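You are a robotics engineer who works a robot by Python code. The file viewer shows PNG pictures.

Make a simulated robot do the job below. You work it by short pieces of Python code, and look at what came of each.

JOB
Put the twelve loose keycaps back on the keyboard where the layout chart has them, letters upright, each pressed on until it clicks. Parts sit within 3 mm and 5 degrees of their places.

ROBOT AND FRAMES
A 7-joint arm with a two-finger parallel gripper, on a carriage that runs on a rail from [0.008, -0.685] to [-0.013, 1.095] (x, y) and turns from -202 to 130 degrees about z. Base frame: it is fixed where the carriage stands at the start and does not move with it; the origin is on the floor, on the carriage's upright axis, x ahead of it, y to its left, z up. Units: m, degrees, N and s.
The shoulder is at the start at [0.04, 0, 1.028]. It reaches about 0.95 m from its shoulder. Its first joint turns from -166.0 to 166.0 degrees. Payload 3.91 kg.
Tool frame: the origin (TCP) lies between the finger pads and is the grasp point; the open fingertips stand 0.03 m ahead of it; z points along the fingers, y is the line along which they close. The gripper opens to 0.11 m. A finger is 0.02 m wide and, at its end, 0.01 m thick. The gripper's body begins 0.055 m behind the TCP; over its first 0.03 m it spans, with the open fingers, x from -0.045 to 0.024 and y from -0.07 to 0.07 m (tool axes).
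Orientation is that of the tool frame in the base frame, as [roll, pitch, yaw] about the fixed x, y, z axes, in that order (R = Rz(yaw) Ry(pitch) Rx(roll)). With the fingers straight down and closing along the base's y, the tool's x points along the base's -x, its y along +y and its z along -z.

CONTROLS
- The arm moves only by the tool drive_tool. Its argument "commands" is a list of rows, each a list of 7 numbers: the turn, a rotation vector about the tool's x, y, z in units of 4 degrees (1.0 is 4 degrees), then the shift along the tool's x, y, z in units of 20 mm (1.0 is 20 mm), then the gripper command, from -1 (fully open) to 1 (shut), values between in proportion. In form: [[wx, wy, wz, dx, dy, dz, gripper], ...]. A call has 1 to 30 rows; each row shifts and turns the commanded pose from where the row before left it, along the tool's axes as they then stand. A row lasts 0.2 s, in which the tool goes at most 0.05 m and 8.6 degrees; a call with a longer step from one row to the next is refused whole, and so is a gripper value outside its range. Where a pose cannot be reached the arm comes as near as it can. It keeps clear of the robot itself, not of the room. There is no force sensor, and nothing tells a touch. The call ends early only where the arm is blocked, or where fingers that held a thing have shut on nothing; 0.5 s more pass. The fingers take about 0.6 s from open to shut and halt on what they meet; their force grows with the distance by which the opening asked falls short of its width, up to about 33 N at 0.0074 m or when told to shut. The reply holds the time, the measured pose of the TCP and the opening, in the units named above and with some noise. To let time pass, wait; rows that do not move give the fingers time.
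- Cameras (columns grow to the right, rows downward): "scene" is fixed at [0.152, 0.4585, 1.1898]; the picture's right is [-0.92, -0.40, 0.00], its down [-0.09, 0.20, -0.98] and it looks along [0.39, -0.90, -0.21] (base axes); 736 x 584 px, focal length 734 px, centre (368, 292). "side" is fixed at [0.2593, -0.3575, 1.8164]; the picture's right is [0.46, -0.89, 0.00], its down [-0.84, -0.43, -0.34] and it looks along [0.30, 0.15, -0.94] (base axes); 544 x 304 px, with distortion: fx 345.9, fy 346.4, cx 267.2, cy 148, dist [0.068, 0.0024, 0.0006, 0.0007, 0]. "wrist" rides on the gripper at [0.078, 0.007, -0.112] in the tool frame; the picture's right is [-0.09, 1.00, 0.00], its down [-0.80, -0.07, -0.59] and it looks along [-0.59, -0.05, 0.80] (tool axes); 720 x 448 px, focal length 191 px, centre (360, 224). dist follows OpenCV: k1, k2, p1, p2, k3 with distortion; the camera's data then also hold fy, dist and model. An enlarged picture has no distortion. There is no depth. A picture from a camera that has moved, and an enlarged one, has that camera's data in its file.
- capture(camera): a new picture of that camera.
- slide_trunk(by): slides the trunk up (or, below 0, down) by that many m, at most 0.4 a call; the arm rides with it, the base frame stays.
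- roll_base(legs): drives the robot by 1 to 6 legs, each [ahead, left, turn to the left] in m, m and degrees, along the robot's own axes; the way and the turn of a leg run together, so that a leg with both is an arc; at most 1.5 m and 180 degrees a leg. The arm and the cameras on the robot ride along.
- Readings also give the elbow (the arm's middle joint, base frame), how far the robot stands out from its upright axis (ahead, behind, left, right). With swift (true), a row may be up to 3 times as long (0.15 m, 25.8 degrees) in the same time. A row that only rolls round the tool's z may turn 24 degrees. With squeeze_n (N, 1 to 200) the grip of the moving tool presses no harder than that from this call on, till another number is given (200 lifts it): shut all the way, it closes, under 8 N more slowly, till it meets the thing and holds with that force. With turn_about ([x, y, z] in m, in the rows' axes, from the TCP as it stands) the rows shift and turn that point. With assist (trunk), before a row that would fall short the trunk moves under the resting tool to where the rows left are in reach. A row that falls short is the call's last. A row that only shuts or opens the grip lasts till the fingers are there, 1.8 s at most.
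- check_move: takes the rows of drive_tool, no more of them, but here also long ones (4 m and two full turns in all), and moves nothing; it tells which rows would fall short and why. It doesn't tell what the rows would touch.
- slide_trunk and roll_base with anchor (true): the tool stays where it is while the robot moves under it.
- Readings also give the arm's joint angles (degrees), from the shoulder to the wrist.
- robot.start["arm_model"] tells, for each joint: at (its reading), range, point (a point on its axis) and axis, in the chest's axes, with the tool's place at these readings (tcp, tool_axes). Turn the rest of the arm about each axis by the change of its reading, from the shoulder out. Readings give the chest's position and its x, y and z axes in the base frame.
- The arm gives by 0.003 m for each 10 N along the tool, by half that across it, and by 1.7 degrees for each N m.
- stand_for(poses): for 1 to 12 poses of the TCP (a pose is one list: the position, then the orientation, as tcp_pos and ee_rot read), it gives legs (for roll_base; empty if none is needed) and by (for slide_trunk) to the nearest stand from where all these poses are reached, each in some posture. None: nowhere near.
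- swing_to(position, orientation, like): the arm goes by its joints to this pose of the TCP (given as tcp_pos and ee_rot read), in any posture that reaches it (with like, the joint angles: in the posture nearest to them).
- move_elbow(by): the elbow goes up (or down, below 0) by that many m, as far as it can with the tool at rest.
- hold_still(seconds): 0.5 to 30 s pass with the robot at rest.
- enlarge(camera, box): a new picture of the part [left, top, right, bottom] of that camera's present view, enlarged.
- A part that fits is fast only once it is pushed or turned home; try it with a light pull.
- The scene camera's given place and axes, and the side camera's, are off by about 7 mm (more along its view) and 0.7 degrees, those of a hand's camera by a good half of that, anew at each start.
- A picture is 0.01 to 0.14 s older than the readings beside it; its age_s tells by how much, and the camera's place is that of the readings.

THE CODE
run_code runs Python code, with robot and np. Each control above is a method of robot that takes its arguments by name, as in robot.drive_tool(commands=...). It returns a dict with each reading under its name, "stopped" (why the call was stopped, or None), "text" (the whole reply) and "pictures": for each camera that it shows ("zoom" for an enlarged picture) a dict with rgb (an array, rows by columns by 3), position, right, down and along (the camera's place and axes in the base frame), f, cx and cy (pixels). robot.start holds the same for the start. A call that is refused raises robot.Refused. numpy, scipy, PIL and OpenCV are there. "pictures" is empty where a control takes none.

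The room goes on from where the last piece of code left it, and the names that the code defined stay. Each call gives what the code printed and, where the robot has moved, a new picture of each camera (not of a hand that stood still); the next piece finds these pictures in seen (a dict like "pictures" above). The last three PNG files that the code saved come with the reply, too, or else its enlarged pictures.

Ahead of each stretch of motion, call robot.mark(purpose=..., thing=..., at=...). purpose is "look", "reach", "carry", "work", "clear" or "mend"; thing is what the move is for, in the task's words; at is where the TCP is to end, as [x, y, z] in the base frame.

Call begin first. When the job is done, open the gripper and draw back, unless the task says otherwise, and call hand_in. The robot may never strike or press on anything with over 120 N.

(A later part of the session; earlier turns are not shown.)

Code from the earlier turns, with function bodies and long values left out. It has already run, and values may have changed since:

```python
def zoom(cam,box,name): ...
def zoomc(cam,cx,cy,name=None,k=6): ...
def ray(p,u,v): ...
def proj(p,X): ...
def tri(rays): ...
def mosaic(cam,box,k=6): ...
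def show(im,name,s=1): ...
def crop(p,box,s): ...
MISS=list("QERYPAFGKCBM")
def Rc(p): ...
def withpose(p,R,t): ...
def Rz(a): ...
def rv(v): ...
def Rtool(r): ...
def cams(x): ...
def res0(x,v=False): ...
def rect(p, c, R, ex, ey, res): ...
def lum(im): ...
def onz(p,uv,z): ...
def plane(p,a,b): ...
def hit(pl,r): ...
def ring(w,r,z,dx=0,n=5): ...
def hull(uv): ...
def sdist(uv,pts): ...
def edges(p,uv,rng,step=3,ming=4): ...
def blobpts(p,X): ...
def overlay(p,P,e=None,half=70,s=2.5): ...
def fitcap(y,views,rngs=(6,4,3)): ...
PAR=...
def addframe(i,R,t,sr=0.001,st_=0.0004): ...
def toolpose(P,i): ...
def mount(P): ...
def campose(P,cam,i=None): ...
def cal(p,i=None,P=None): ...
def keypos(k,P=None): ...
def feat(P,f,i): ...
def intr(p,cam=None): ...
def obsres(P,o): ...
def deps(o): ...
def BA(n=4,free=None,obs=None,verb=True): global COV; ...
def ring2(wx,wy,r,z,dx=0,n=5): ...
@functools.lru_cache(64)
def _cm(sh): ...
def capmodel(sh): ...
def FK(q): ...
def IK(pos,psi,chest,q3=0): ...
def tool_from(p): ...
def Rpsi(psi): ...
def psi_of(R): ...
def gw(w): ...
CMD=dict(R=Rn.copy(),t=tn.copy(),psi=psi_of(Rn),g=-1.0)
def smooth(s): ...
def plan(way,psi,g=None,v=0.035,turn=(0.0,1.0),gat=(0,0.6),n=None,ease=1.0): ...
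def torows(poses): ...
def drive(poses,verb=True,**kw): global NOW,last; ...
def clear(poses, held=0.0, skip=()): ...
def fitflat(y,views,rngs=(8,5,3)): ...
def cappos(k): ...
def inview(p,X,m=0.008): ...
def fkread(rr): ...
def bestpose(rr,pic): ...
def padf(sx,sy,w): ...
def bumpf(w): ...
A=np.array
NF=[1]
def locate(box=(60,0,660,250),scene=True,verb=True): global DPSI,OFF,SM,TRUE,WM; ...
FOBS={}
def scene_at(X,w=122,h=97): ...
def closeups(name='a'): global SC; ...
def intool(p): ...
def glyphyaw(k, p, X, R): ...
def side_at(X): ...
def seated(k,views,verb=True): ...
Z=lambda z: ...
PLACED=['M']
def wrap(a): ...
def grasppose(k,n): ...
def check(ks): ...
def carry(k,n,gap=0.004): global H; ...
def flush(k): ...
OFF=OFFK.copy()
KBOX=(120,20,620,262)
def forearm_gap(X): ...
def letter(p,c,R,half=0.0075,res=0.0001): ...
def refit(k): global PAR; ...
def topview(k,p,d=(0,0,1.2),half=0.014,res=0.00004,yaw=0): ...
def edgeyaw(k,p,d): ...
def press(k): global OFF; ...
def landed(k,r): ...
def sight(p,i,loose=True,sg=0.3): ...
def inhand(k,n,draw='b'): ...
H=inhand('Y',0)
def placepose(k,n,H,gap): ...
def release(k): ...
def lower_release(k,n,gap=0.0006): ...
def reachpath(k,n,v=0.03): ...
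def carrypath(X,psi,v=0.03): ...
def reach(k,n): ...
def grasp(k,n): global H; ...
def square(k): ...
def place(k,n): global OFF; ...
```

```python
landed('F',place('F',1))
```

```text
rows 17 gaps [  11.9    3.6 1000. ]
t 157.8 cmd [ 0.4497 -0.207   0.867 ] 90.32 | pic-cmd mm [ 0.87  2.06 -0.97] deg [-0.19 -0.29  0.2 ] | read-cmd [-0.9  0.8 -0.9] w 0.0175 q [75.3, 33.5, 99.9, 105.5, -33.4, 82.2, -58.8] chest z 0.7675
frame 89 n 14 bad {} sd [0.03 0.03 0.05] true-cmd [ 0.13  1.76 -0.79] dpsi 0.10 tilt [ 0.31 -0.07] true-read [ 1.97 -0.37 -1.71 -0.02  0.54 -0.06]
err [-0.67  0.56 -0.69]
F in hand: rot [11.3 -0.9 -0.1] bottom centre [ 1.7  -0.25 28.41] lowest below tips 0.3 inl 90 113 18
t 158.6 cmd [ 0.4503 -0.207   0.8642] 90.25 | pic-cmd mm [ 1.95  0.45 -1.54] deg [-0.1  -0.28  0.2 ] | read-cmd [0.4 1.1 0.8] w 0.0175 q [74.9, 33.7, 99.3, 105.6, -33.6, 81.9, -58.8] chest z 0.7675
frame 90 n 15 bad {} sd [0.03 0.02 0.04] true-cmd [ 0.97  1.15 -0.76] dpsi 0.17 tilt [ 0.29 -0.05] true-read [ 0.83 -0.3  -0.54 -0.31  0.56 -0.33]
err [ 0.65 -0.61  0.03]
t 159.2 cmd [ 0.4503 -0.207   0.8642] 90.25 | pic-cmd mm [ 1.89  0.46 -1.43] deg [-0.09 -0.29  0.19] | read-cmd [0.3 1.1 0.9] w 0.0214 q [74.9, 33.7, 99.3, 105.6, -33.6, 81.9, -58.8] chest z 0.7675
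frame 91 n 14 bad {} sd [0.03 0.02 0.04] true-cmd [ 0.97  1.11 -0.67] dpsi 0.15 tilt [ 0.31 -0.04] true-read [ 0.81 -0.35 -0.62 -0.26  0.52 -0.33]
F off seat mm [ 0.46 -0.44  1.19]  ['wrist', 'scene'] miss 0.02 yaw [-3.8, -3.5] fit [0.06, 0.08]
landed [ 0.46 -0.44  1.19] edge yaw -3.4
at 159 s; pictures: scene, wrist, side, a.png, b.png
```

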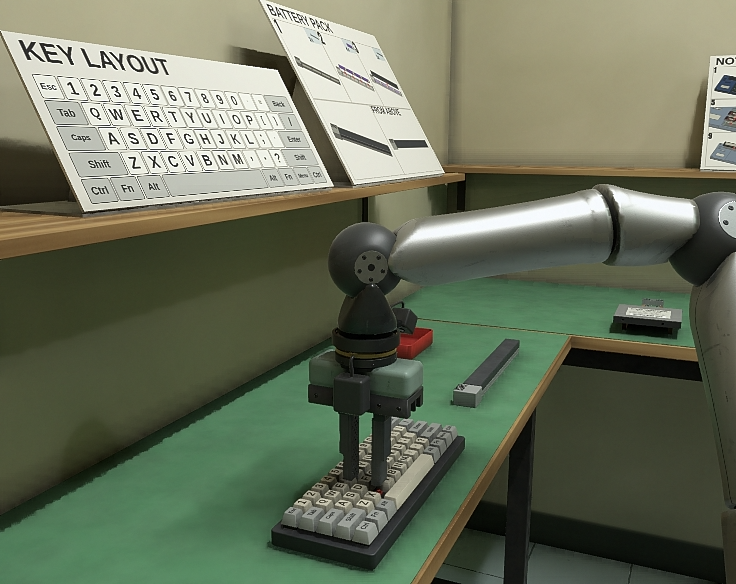

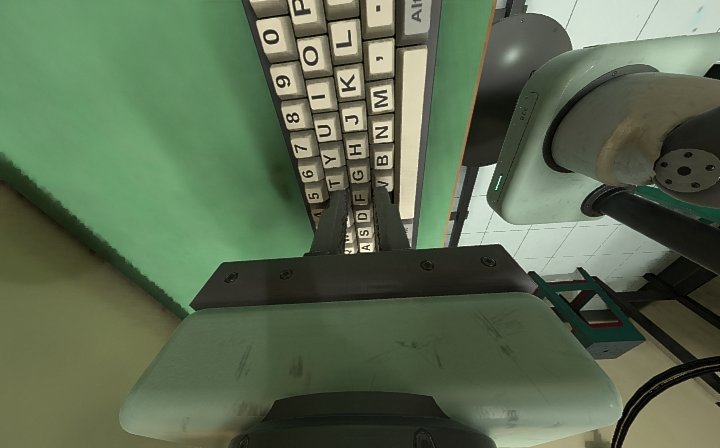

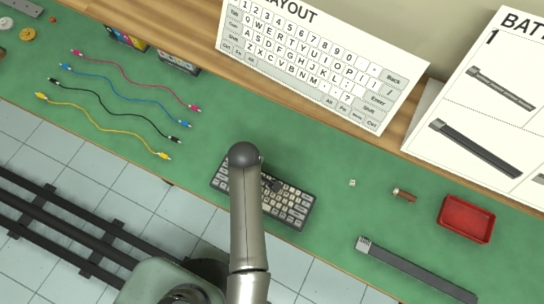

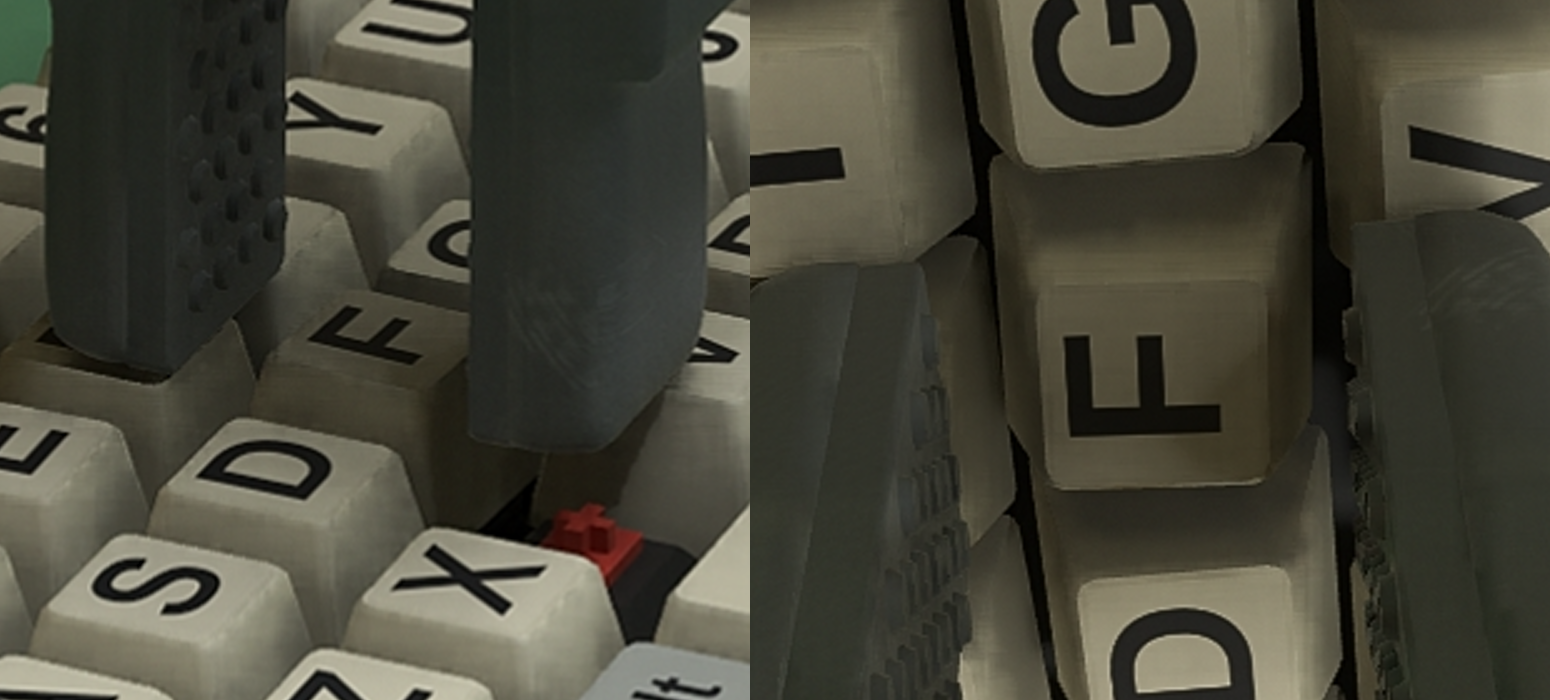

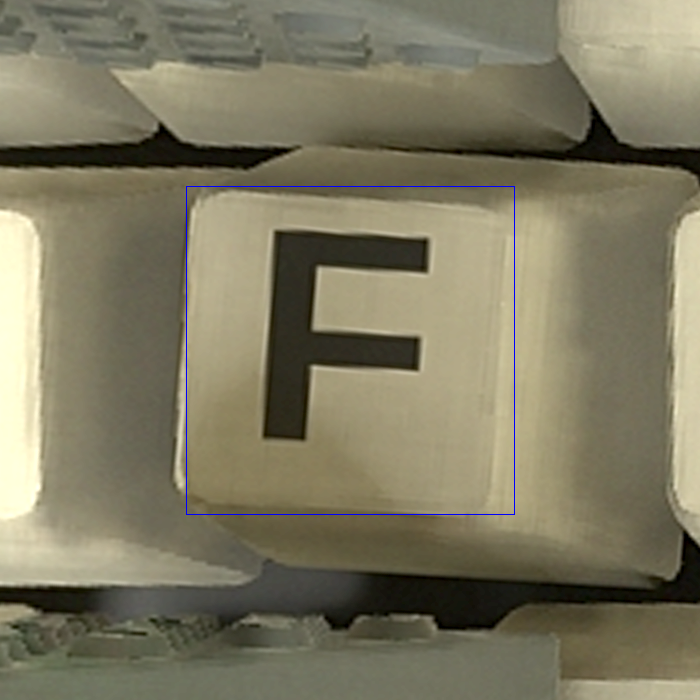

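```python
def square(k):
    e=CMD['t']+OFF-keypos(k)-[0,0,0.03];X=CMD['t']-[0,0,max(0,e[2]-0.00015)];p_=np.degrees(PAR['kb'][3])+90*round(CMD['psi']/90)-0.3
    robot.mark(purpose='work',thing='keycap '+k,at=(X+OFF).tolist())
    drive([(X,p_,gw(0.017)),(X,p_,gw(0.0132))],squeeze_n=2.5);locate(KBOX);closeups();print('tips',((CMD['t']+OFF-keypos(k)-[0,0,0.03])*1000).round(2))
    return landed(k,seated(k,[cal(WM,NF[0]),SC]))
square('F')
```

```text
t 159.9 cmd [ 0.4503 -0.207   0.8637] 90.3 | pic-cmd mm [ 1.89  0.46 -0.86] deg [-0.09 -0.29  0.14] | read-cmd [0.3 1.1 1.4] w 0.0143 q [74.9, 33.7, 99.3, 105.6, -33.6, 81.9, -58.8] chest z 0.7675
frame 92 n 15 bad {} sd [0.03 0.02 0.04] true-cmd [ 0.96  1.12 -0.1 ] dpsi 0.10 tilt [ 0.31 -0.04] true-read [ 0.87 -0.32 -0.58 -0.25  0.52 -0.33]
tips [0.55 1.07 0.73]
F off seat mm [ 0.51 -0.38  1.19]  ['wrist', 'scene'] miss 0.03 yaw [-3.5, -3.2] fit [0.07, 0.07]
landed [ 0.51 -0.38  1.19] edge yaw -2.8
at 160 s; pictures: scene, wrist, side, a.png, b.png
```

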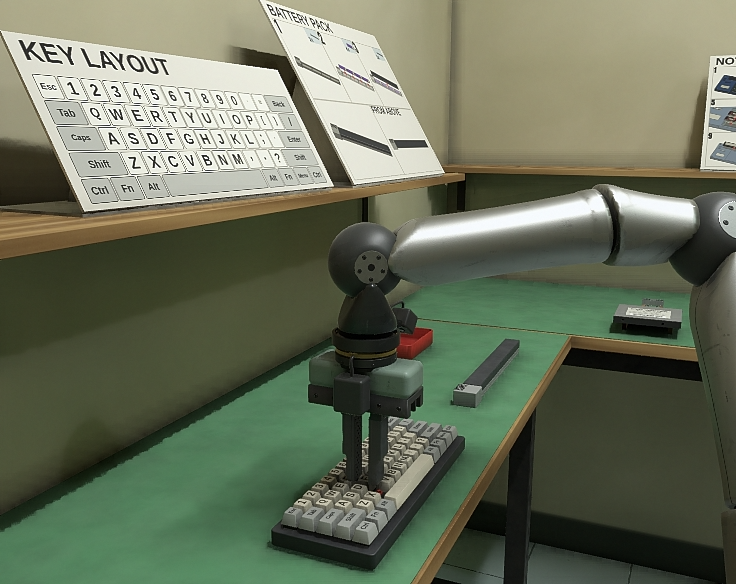

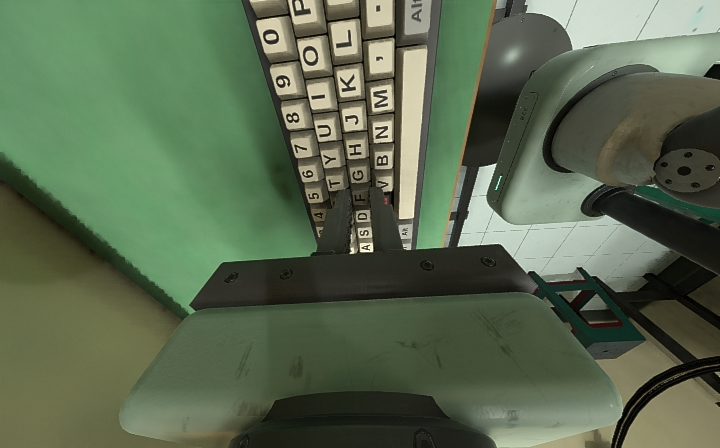

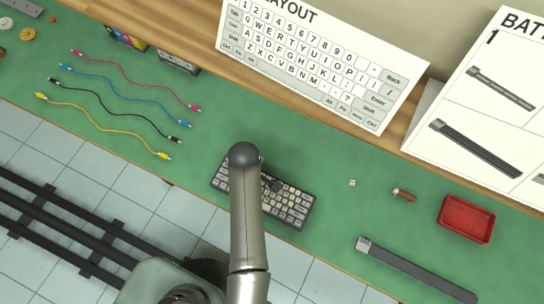

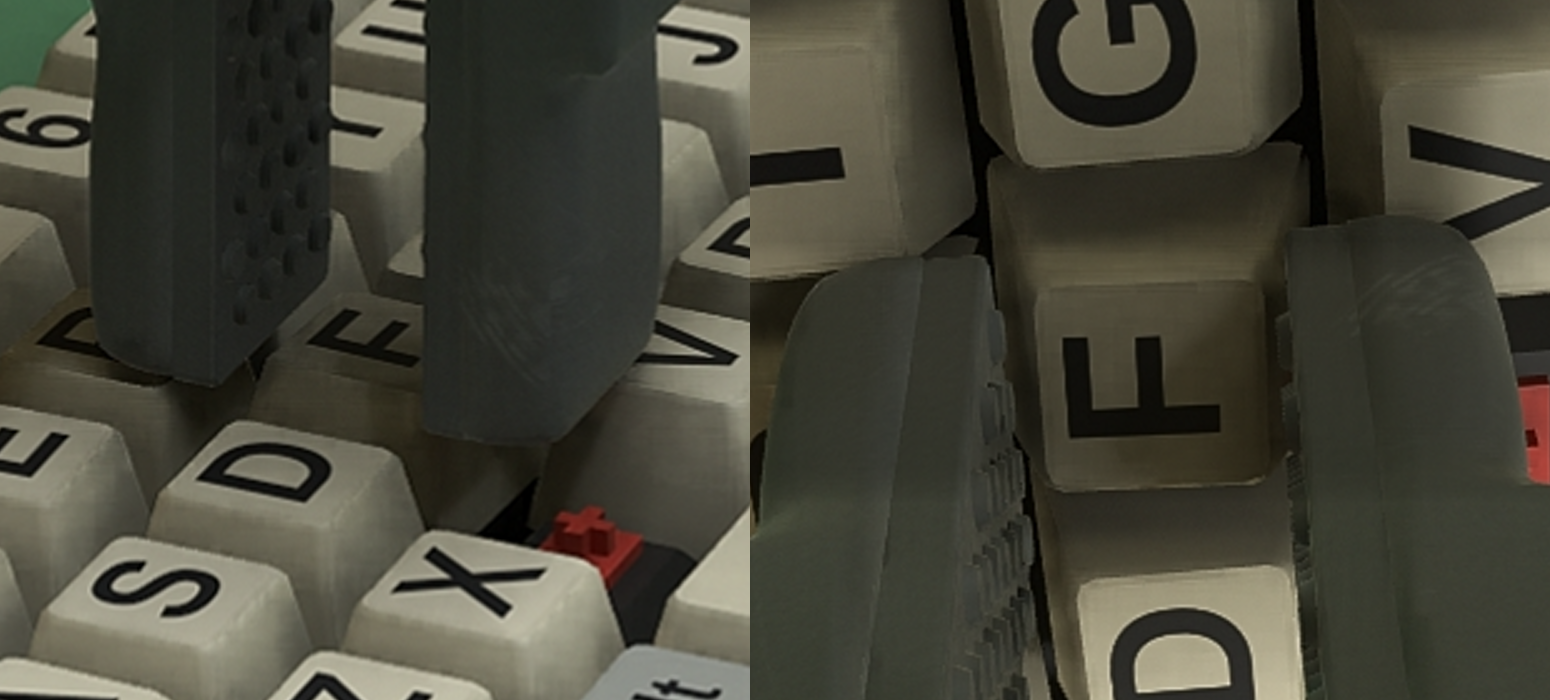

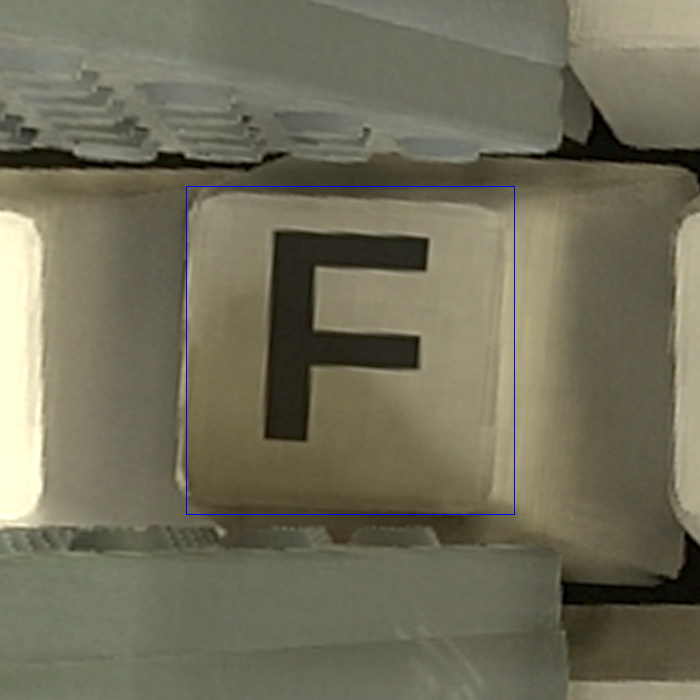

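```python
def press(k,ease=True):
    global OFF
    base=keypos(k)+[0,0,0.03]-OFF;p_=CMD['psi'];Z=lambda z:base+[0,0,z];O=OFF.copy()
    robot.mark(purpose='work',thing='keycap '+k,at=(keypos(k)+[0,0,0.03]).tolist())
    g=min(CMD['g'],gw(0.017)) if ease else CMD['g'];pre=[(CMD['t'].copy(),p_,g)] if g!=CMD['g'] else []
    drive(pre+[(Z(0.0045),p_,g),(Z(0.0045),p_,1.0),(Z(0.001),p_,1.0),(Z(-0.002),p_,1.0),(Z(-0.0045),p_,1.0)] if ease else [(Z(0.0045),p_,g),(Z(0.0045),p_,g),(Z(0.0045),p_,1.0),(Z(0.001),p_,1.0),(Z(-0.002),p_,1.0),(Z(-0.0045),p_,1.0)],squeeze_n=8)
    locate(KBOX);e=(CMD['t']+OFF-keypos(k)-[0,0,0.03])*1000;print('pressed: tips vs key tops',e.round(2));OFF=O
    if k not in PLACED: PLACED.append(k)
    assert e[2]<0.45,'not home'
press('F',ease=False);reach('C',0);flush('F');print(last['elbow']);grasp('C',0)
```

```text
t 161.8 cmd [ 0.4497 -0.208   0.8585] 90.3 | pic-cmd mm [1.25 0.62 4.41] deg [-0.13 -0.36  0.01] | read-cmd [0.9 1.6 4.5] w 0.0001 q [75.0, 33.7, 99.3, 105.8, -33.7, 81.7, -58.8] chest z 0.7674
frame 93 n 16 bad {'V': [0.16, 0.04]} sd [0.03 0.02 0.04] true-cmd [0.9  0.99 4.4 ] dpsi 0.06 tilt [ 0.39 -0.1 ] true-read [ 0.6  -0.42  0.86 -0.36 -0.34 -0.08]
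pressed: tips vs key tops [-0.06 -0.13 -0.01]
rows 19 gaps [  10.7    4.9 1000. ] forearm 11 at lift-off [ 0.5 -1.   9.3]
t 165.9 cmd [ 0.5993 -0.4755  0.8433] 104.26 | pic-cmd mm [ 1.99  3.12 -1.3 ] deg [-0.17 -0.09  0.04] | read-cmd [ 1.7  3.1 -0. ] w 0.028 q [56.8, 56.2, 77.3, 56.9, -55.1, 98.6, -105.2] chest z 0.7697
frame 94 n 1 bad {} sd [0.07 0.24 0.44] true-cmd [ 1.98  2.39 -0.62] dpsi 0.04 tilt [ 0.09 -0.18] true-read [-0.07 -0.04  0.01  0.26 -0.56 -0.32]
hover err [ 1.68  0.89 13.28] seen ['C']
F scene offset at key-top level [ 0.11 -0.29] yaw -3.1
[0.2478, -0.4341, 0.973]
C outline vs expected [-0.02 -0.25] -0.0 inl 150
t 167.0 cmd [ 0.5979 -0.4762  0.829 ] 104.26 | pic-cmd mm [1.69 2.29 0.29] deg [-0.14 -0.23 -0.02] | read-cmd [2.4 2.2 1. ] w 0.0254 q [57.8, 56.6, 76.9, 59.1, -55.1, 96.8, -104.6] chest z 0.7698
frame 95 n 1 bad {} sd [0.06 0.26 0.43] true-cmd [2.65 1.5  0.65] dpsi -0.02 tilt [ 0.23 -0.15] true-read [-0.05 -0.05  0.    0.59 -0.58 -0.4 ]
err (tool x, y, up) [ 0.9  -1.1   0.17]
t 167.9 cmd [ 0.5979 -0.4762  0.829 ] 104.26 | pic-cmd mm [ 2.61  3.48 -1.73] deg [-0.03 -0.08  0.56] | read-cmd [2.3 2.2 0.4] w 0.0172 q [57.7, 57.3, 78.3, 58.7, -56.2, 97.8, -104.7] chest z 0.7664
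frame 96 n 0 bad {} sd [0.5 0.5 0.5] true-cmd [ 2.27  2.79 -0.41] dpsi 0.56 tilt [ 0.08 -0.03] true-read [0. 0. 0. 0. 0. 0.]
err [-0.45 -1.06 -0.89]
C in hand: rot [-12.    1.5  -0.1] bottom centre [ 0.9   0.2  27.12] lowest below tips -0.8 inl 129 123 62
at 168 s; pictures: scene, wrist, side, a.png, b.png
```

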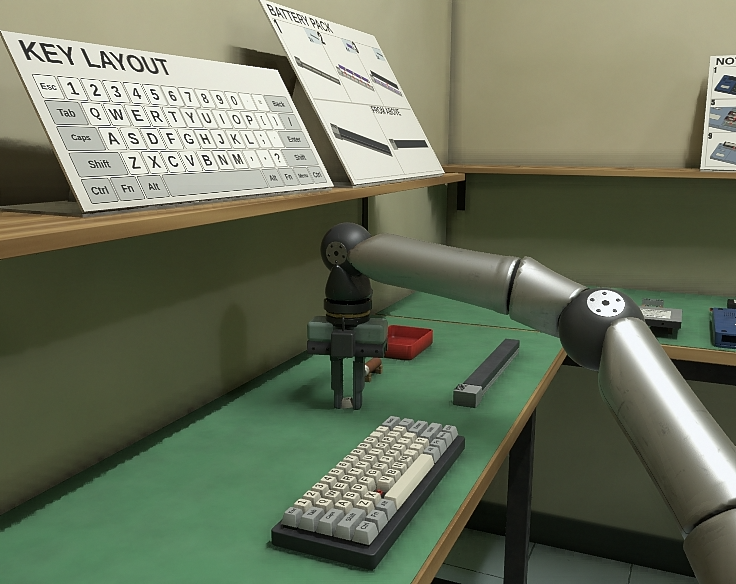

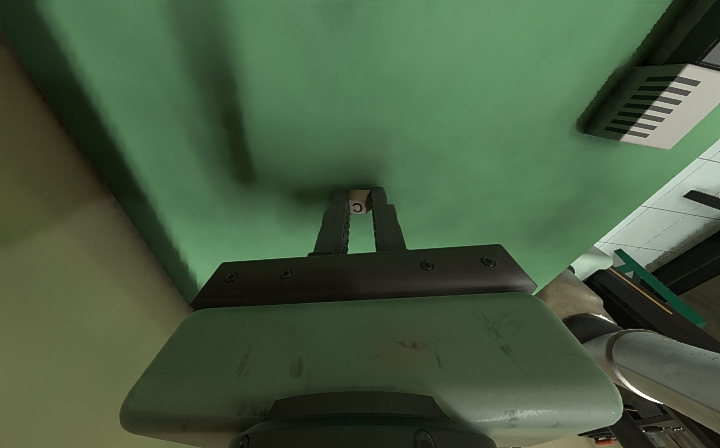

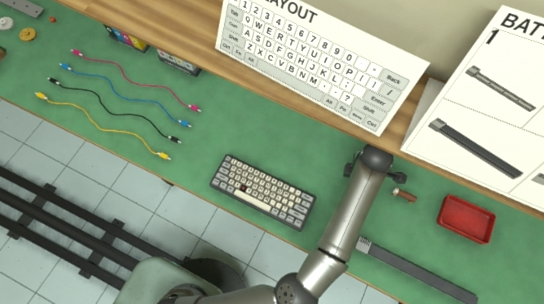

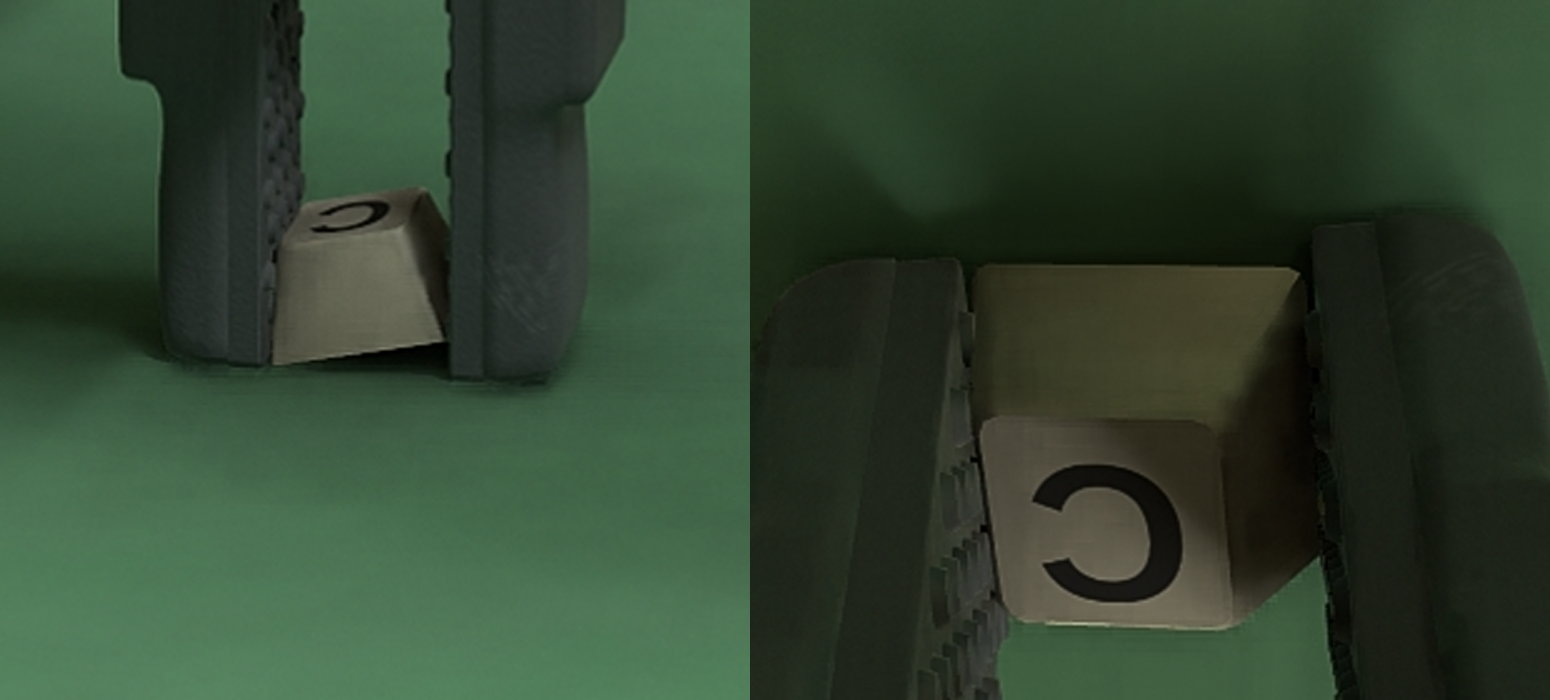

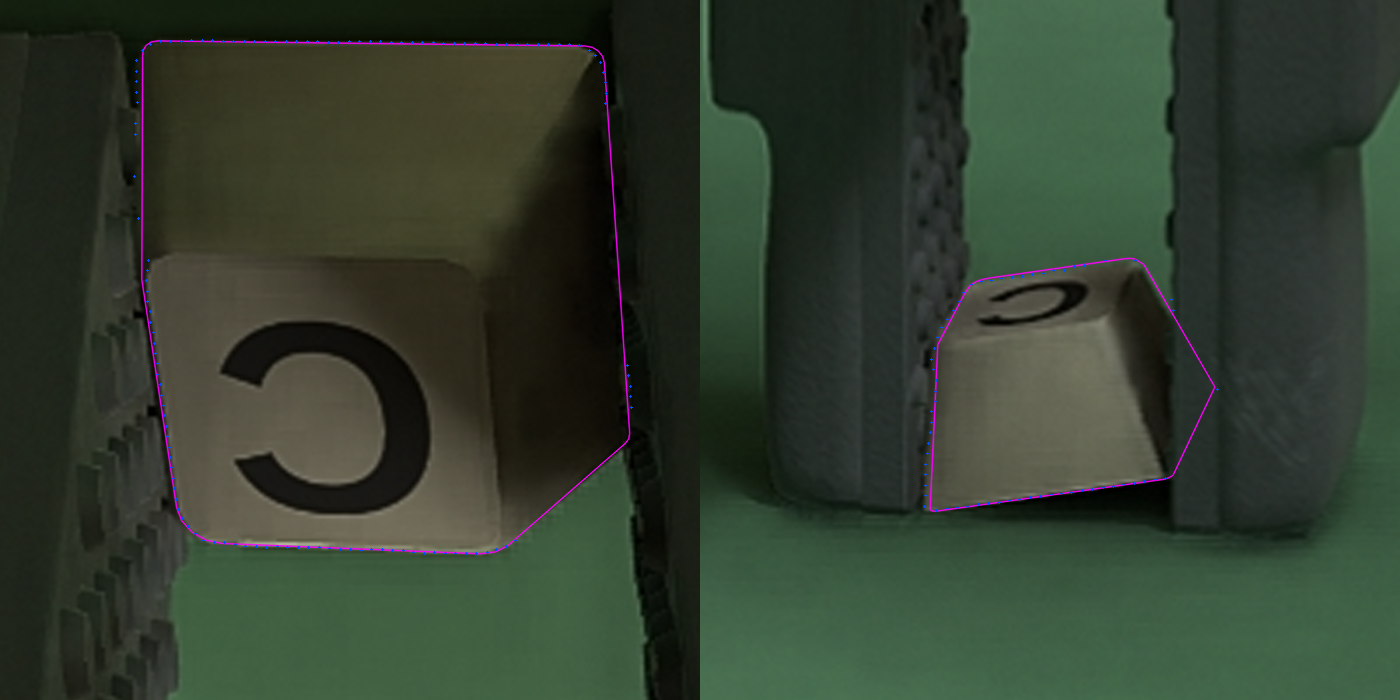

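```python
Sk=cal(mosaic('scene',[260,400,480,580]));Dk=cal(mosaic('side',[200,140,330,238]))
for k in PLACED: seated(k,[Sk,Dk])
landed('C',place('C',0))
```

```text
M off seat mm [ 0.09  0.1  -0.04]  ['scene', 'side'] miss 0.06 yaw [2.5, 2.3] fit [0.04, 0.06]
A off seat mm [-0.24 -0.2  -0.02]  ['scene', 'side'] miss 0.05 yaw [-1.6, -1.7] fit [0.04, 0.05]
G off seat mm [ 0.14  0.15 -0.02]  ['scene', 'side'] miss 0.03 yaw [-0.7, -0.9] fit [0.05, 0.07]
Q off seat mm [ 0.06 -0.21 -0.01]  ['scene', 'side'] miss 0.04 yaw [-0.2, 0.1] fit [0.03, 0.05]
B off seat mm [ 0.34 -0.04 -0.04]  ['scene', 'side'] miss 0.04 yaw [-2.7, -2.8] fit [0.04, 0.05]
R off seat mm [ 0.12  0.01 -0.01]  ['scene', 'side'] miss 0.04 yaw [-1.0, -1.0] fit [0.04, 0.04]
Y off seat mm [-0.08  0.17 -0.  ]  ['scene', 'side'] miss 0.03 yaw [0.1, 0.2] fit [0.05, 0.05]
P off seat mm [-0.01  0.11 -0.02]  ['scene', 'side'] miss 0.01 yaw [0.1, 0.1] fit [0.05, 0.06]
K off seat mm [ 0.2   0.22 -0.03]  ['scene', 'side'] miss 0.01 yaw [0.8, 0.7] fit [0.05, 0.04]
E off seat mm [-0.17 -0.2   0.01]  ['scene', 'side'] miss 0.05 yaw [1.8, 1.6] fit [0.05, 0.06]
F off seat mm [ 0.16 -0.3   0.01]  ['scene', 'side'] miss 0.05 yaw [-3.3, -3.1] fit [0.05, 0.05]
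rows 21 gaps [  11.2    3.6 1000. ]
t 172.5 cmd [ 0.4317 -0.1988  0.867 ] 0.04 | pic-cmd mm [ 0.5   1.49 -2.  ] deg [ 0.14 -0.05  0.33] | read-cmd [-0.4  1.5  0. ] w 0.0172 q [89.2, 10.3, 95.7, 108.4, -10.5, 72.8, 9.5] chest z 0.7668
frame 97 n 14 bad {} sd [0.04 0.04 0.05] true-cmd [ 0.45  1.74 -0.2 ] dpsi 0.34 tilt [0.01 0.13] true-read [-0.24  0.81  0.04  0.34  0.22  0.76]
err [-0.35  0.54 -0.1 ]
C in hand: rot [-12.1   0.4  -0.1] bottom centre [ 0.38  0.14 28.  ] lowest below tips -0.1 inl 134 129 42
t 173.3 cmd [ 0.4315 -0.1992  0.8637] 0.25 | pic-cmd mm [-0.13  0.97 -2.25] deg [0.15 0.13 0.21] | read-cmd [0.4 1.8 0.1] w 0.0172 q [88.5, 10.3, 94.9, 108.8, -10.6, 72.2, 9.3] chest z 0.7668
frame 98 n 14 bad {} sd [0.04 0.04 0.05] true-cmd [ 0.83  1.26 -0.4 ] dpsi 0.22 tilt [-0.07  0.12] true-read [-0.49 -1.1   0.06  0.6  -0.16  0.64]
err [ 0.42 -0.37 -0.2 ]
t 173.9 cmd [ 0.4315 -0.1992  0.8637] 0.25 | pic-cmd mm [-0.23  1.06 -2.25] deg [0.14 0.13 0.21] | read-cmd [0.3 1.9 0.1] w 0.0211 q [88.6, 10.3, 95.0, 108.8, -10.6, 72.2, 9.4] chest z 0.7668
frame 99 n 14 bad {} sd [0.04 0.04 0.05] true-cmd [ 0.71  1.4  -0.28] dpsi 0.22 tilt [-0.06  0.11] true-read [-0.51 -1.23  0.07  0.56 -0.08  0.73]
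C off seat mm [-0.42 -0.3   2.  ] (z assumed) ['wrist'] miss 0.00 yaw [-2.0] fit [0.07]
landed [ 0.01 -0.33  1.2 ] edge yaw -0.6
at 174 s; pictures: scene, wrist, side, a.png, b.png
```

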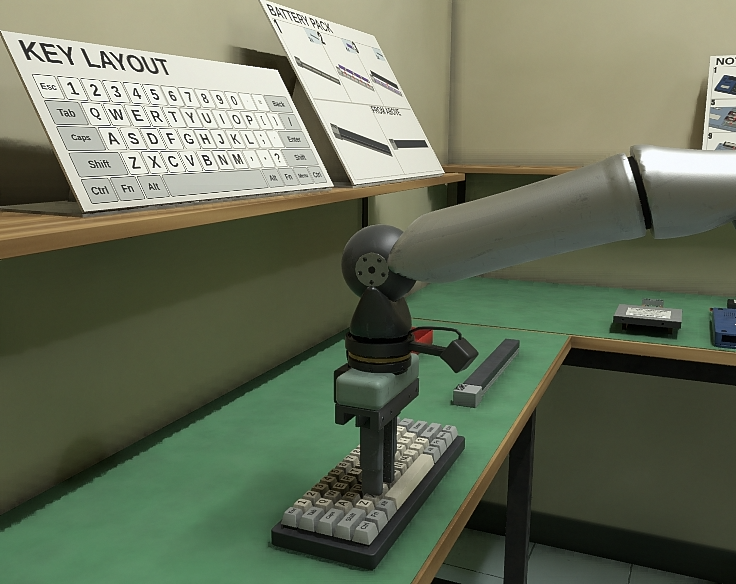

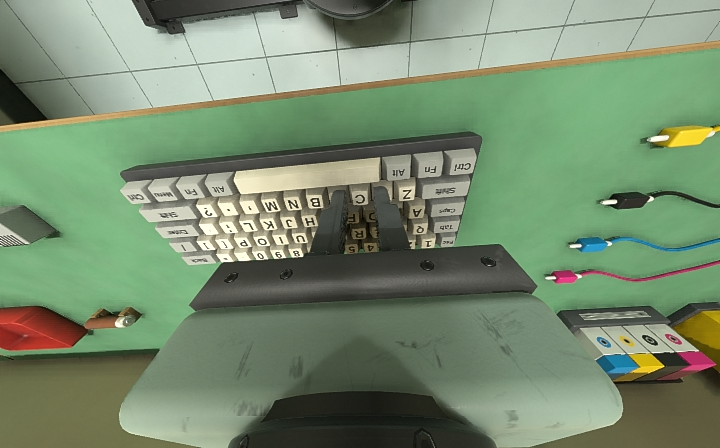

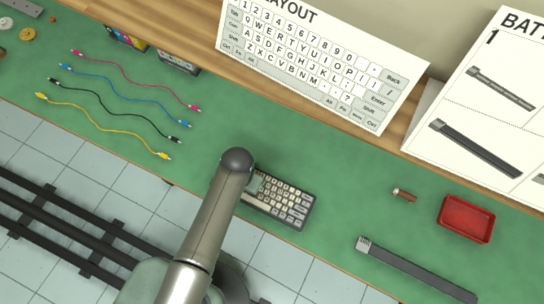

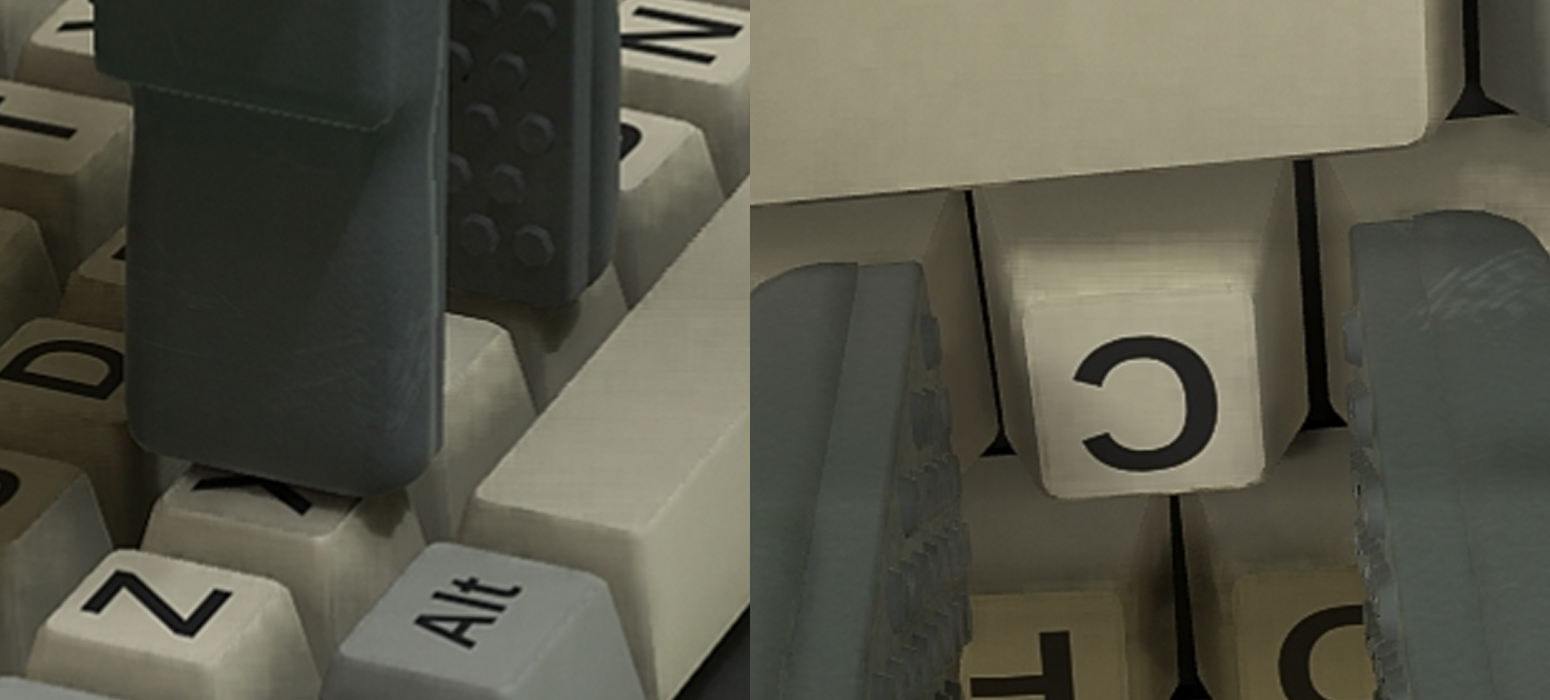

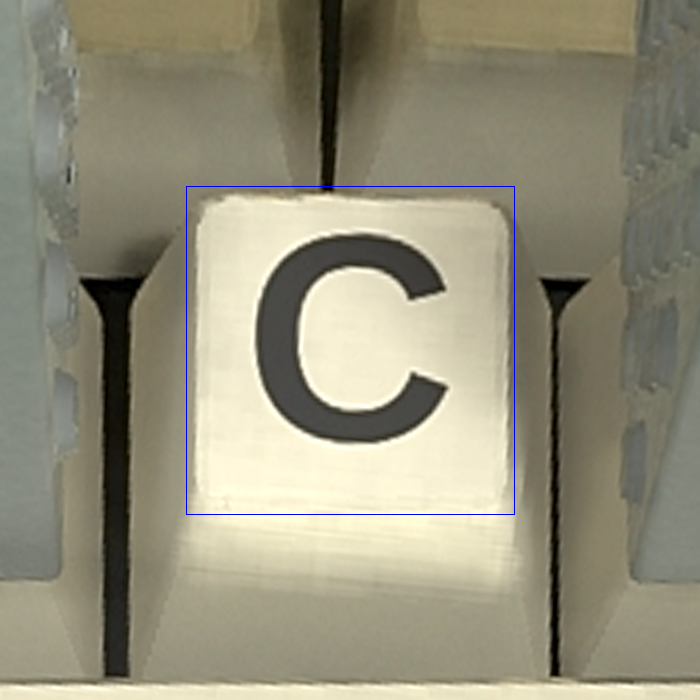

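```python
press('C')
a=CMD['t'].copy();end=A([0.30,-0.15,0.98])
ps=plan([a+[0,0,0.012],a+[-0.012,0.004,0.05],end],CMD['psi'],-1.0,v=0.035,gat=(0.3,0.9))
t_=robot.check_move(commands=torows(ps))['text'];print(t_);assert 'every row' in t_
robot.mark(purpose='clear',thing='keyboard',at=end.tolist())
drive(ps)
Sk=cal(mosaic('scene',[260,400,480,580]));Dk=cal(mosaic('side',[200,140,330,238]))
for k in MISS:
    r=seated(k,[Sk,Dk]);print('   edge yaw',edgeyaw(k,Sk,r[0]))
o,d=sight(Sk,0);print('keyboard shift mm',np.abs(list(d.values())).max(),len(d))
show(rect(Dk,PAR['kb'][:3],Rz(PAR['kb'][3]),(-0.06,0.06),(-0.18,0.135),0.0002)[0],'a');show(Sk,'b')
```

```text
t 176.1 cmd [ 0.4308 -0.199   0.8586] 0.25 | pic-cmd mm [-0.3   1.35  3.81] deg [0.11 0.11 0.21] | read-cmd [0.4 1.5 5. ] w 0.0007 q [88.2, 10.2, 94.6, 108.9, -10.5, 72.3, 9.3] chest z 0.7676
frame 100 n 12 bad {} sd [0.04 0.03 0.06] true-cmd [-0.01  1.65  4.25] dpsi 0.22 tilt [-0.12  0.08] true-read [-0.59  0.18  0.21  0.1  -0.02 -0.12]
pressed: tips vs key tops [-0.72  0.25  0.03]
every row is in reach
t 178.4 cmd [ 0.3  -0.15  0.98] 0.25 | pic-cmd mm [-1.31 -0.03 -0.95] deg [0.05 0.03 0.24] | read-cmd [ 0.4 -1.   1. ] w 0.1099 q [110.3, 30.1, 144.2, 108.8, -17.1, 95.9, 35.5] chest z 0.7667
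Q off seat mm [ 0.05 -0.21 -0.01]  ['scene', 'side'] miss 0.04 yaw [-0.1, 0.1] fit [0.04, 0.05]
   edge yaw 0.2
E off seat mm [-0.18 -0.21  0.01]  ['scene', 'side'] miss 0.04 yaw [1.7, 1.6] fit [0.05, 0.06]
   edge yaw 2.2
R off seat mm [ 0.11  0.01 -0.01]  ['scene', 'side'] miss 0.04 yaw [-1.1, -1.0] fit [0.04, 0.04]
   edge yaw -0.6
Y off seat mm [-0.08  0.17 -0.  ]  ['scene', 'side'] miss 0.03 yaw [0.1, 0.2] fit [0.05, 0.05]
   edge yaw 0.6
P off seat mm [-0.01  0.12 -0.02]  ['scene', 'side'] miss 0.01 yaw [0.1, 0.1] fit [0.05, 0.06]
   edge yaw 0.8
A off seat mm [-0.25 -0.2  -0.02]  ['scene', 'side'] miss 0.05 yaw [-1.6, -1.7] fit [0.04, 0.05]
   edge yaw -2.4
F off seat mm [ 0.16 -0.3   0.01]  ['scene', 'side'] miss 0.05 yaw [-3.2, -3.2] fit [0.05, 0.05]
   edge yaw -2.6
G off seat mm [ 0.14  0.16 -0.02]  ['scene', 'side'] miss 0.03 yaw [-0.2, -0.9] fit [0.05, 0.07]
   edge yaw -0.2
K off seat mm [ 0.19  0.23 -0.03]  ['scene', 'side'] miss 0.01 yaw [0.7, 0.7] fit [0.05, 0.04]
   edge yaw 1.4
C off seat mm [0.18 0.09 0.  ]  ['scene', 'side'] miss 0.03 yaw [-0.3, 0.3] fit [0.06, 0.04]
   edge yaw -0.4
B off seat mm [ 0.34 -0.03 -0.03]  ['scene', 'side'] miss 0.04 yaw [-2.7, -2.8] fit [0.04, 0.06]
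   edge yaw -2.6
M off seat mm [ 0.08  0.11 -0.04]  ['scene', 'side'] miss 0.05 yaw [2.5, 2.3] fit [0.04, 0.06]
   edge yaw 2.8
keyboard shift mm 0.07 24
at 178 s; pictures: scene, wrist, side, a.png, b.png
```

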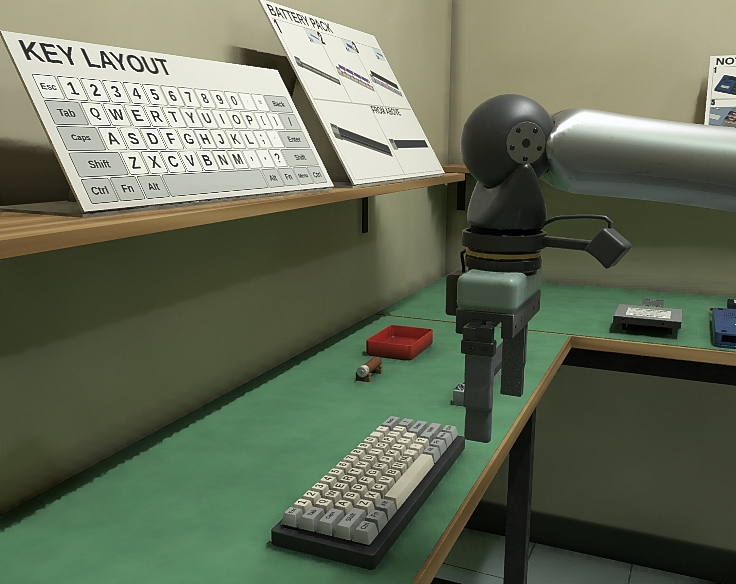

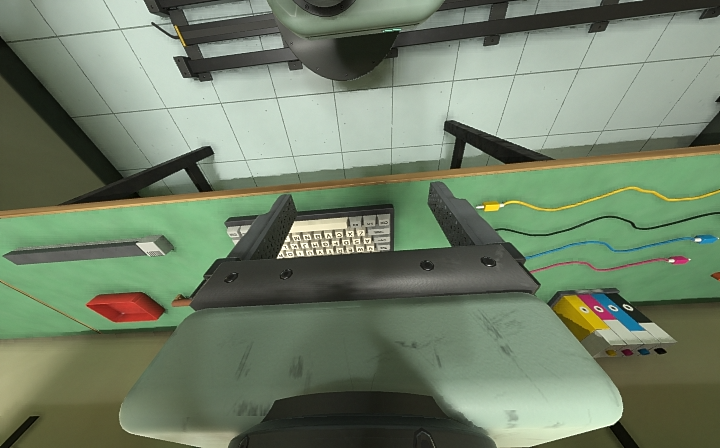

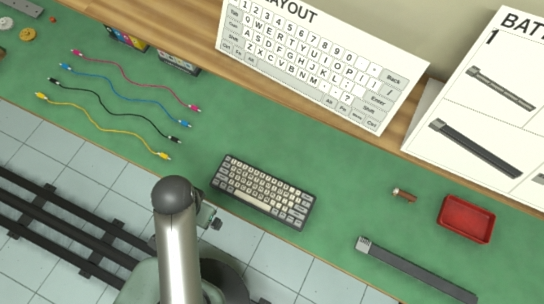

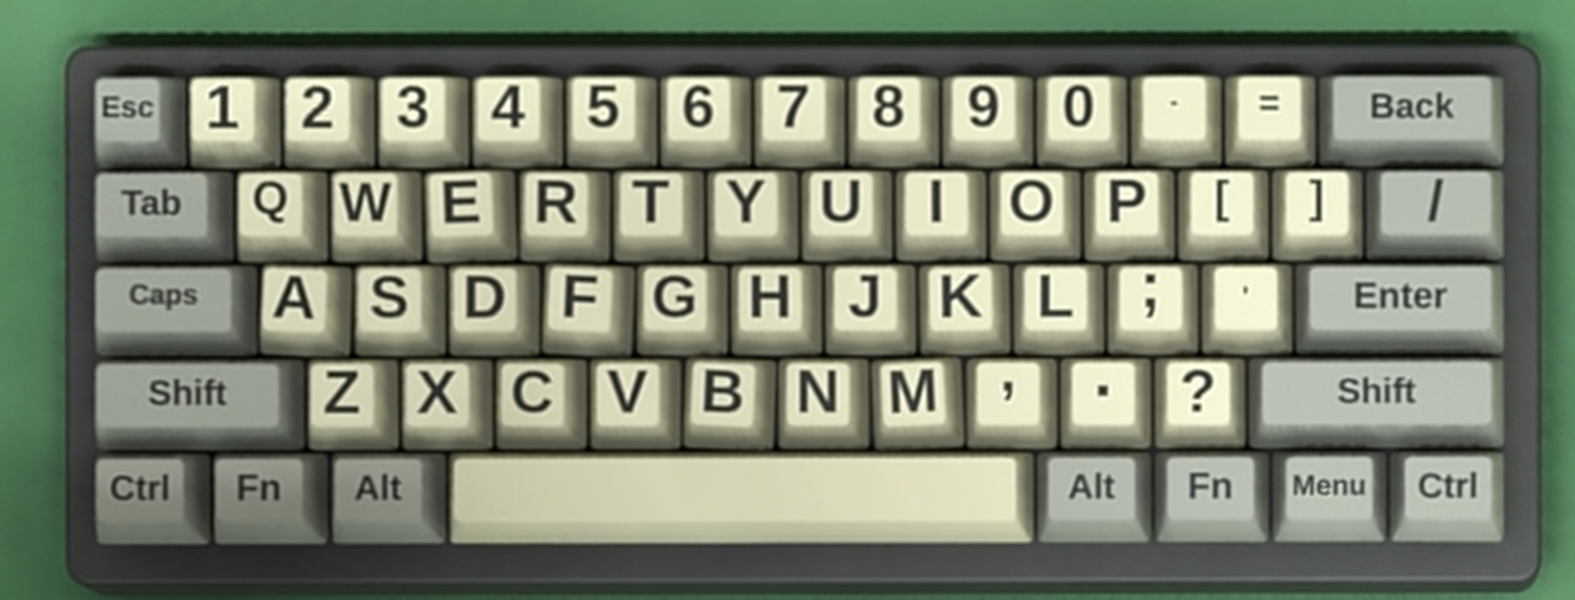

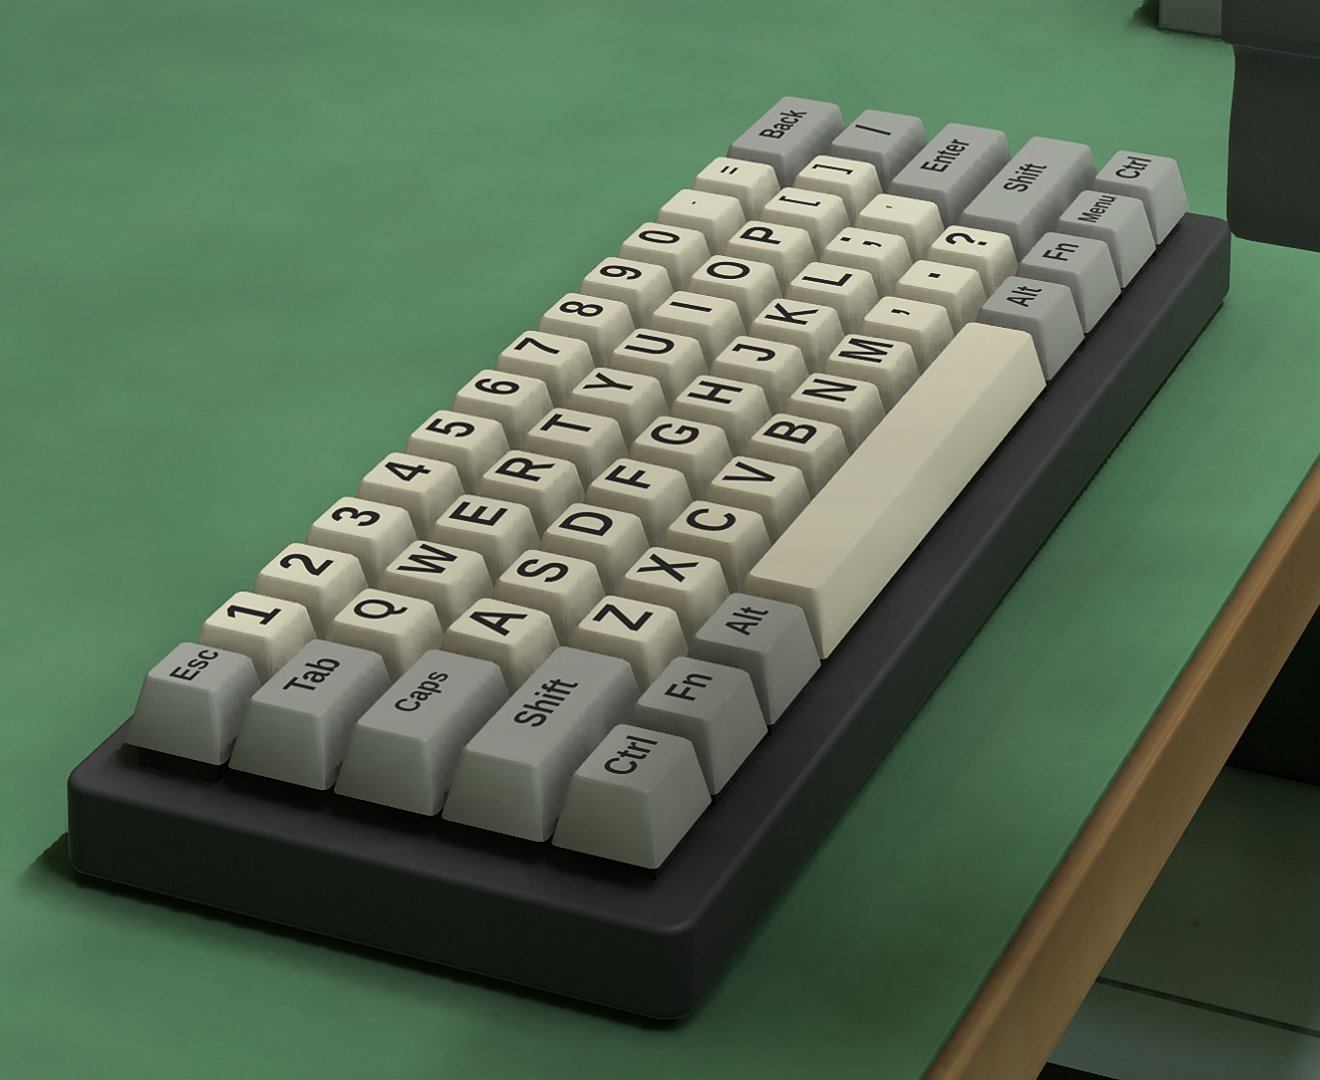

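Request:
hand_in()

```text
Handed in.
```

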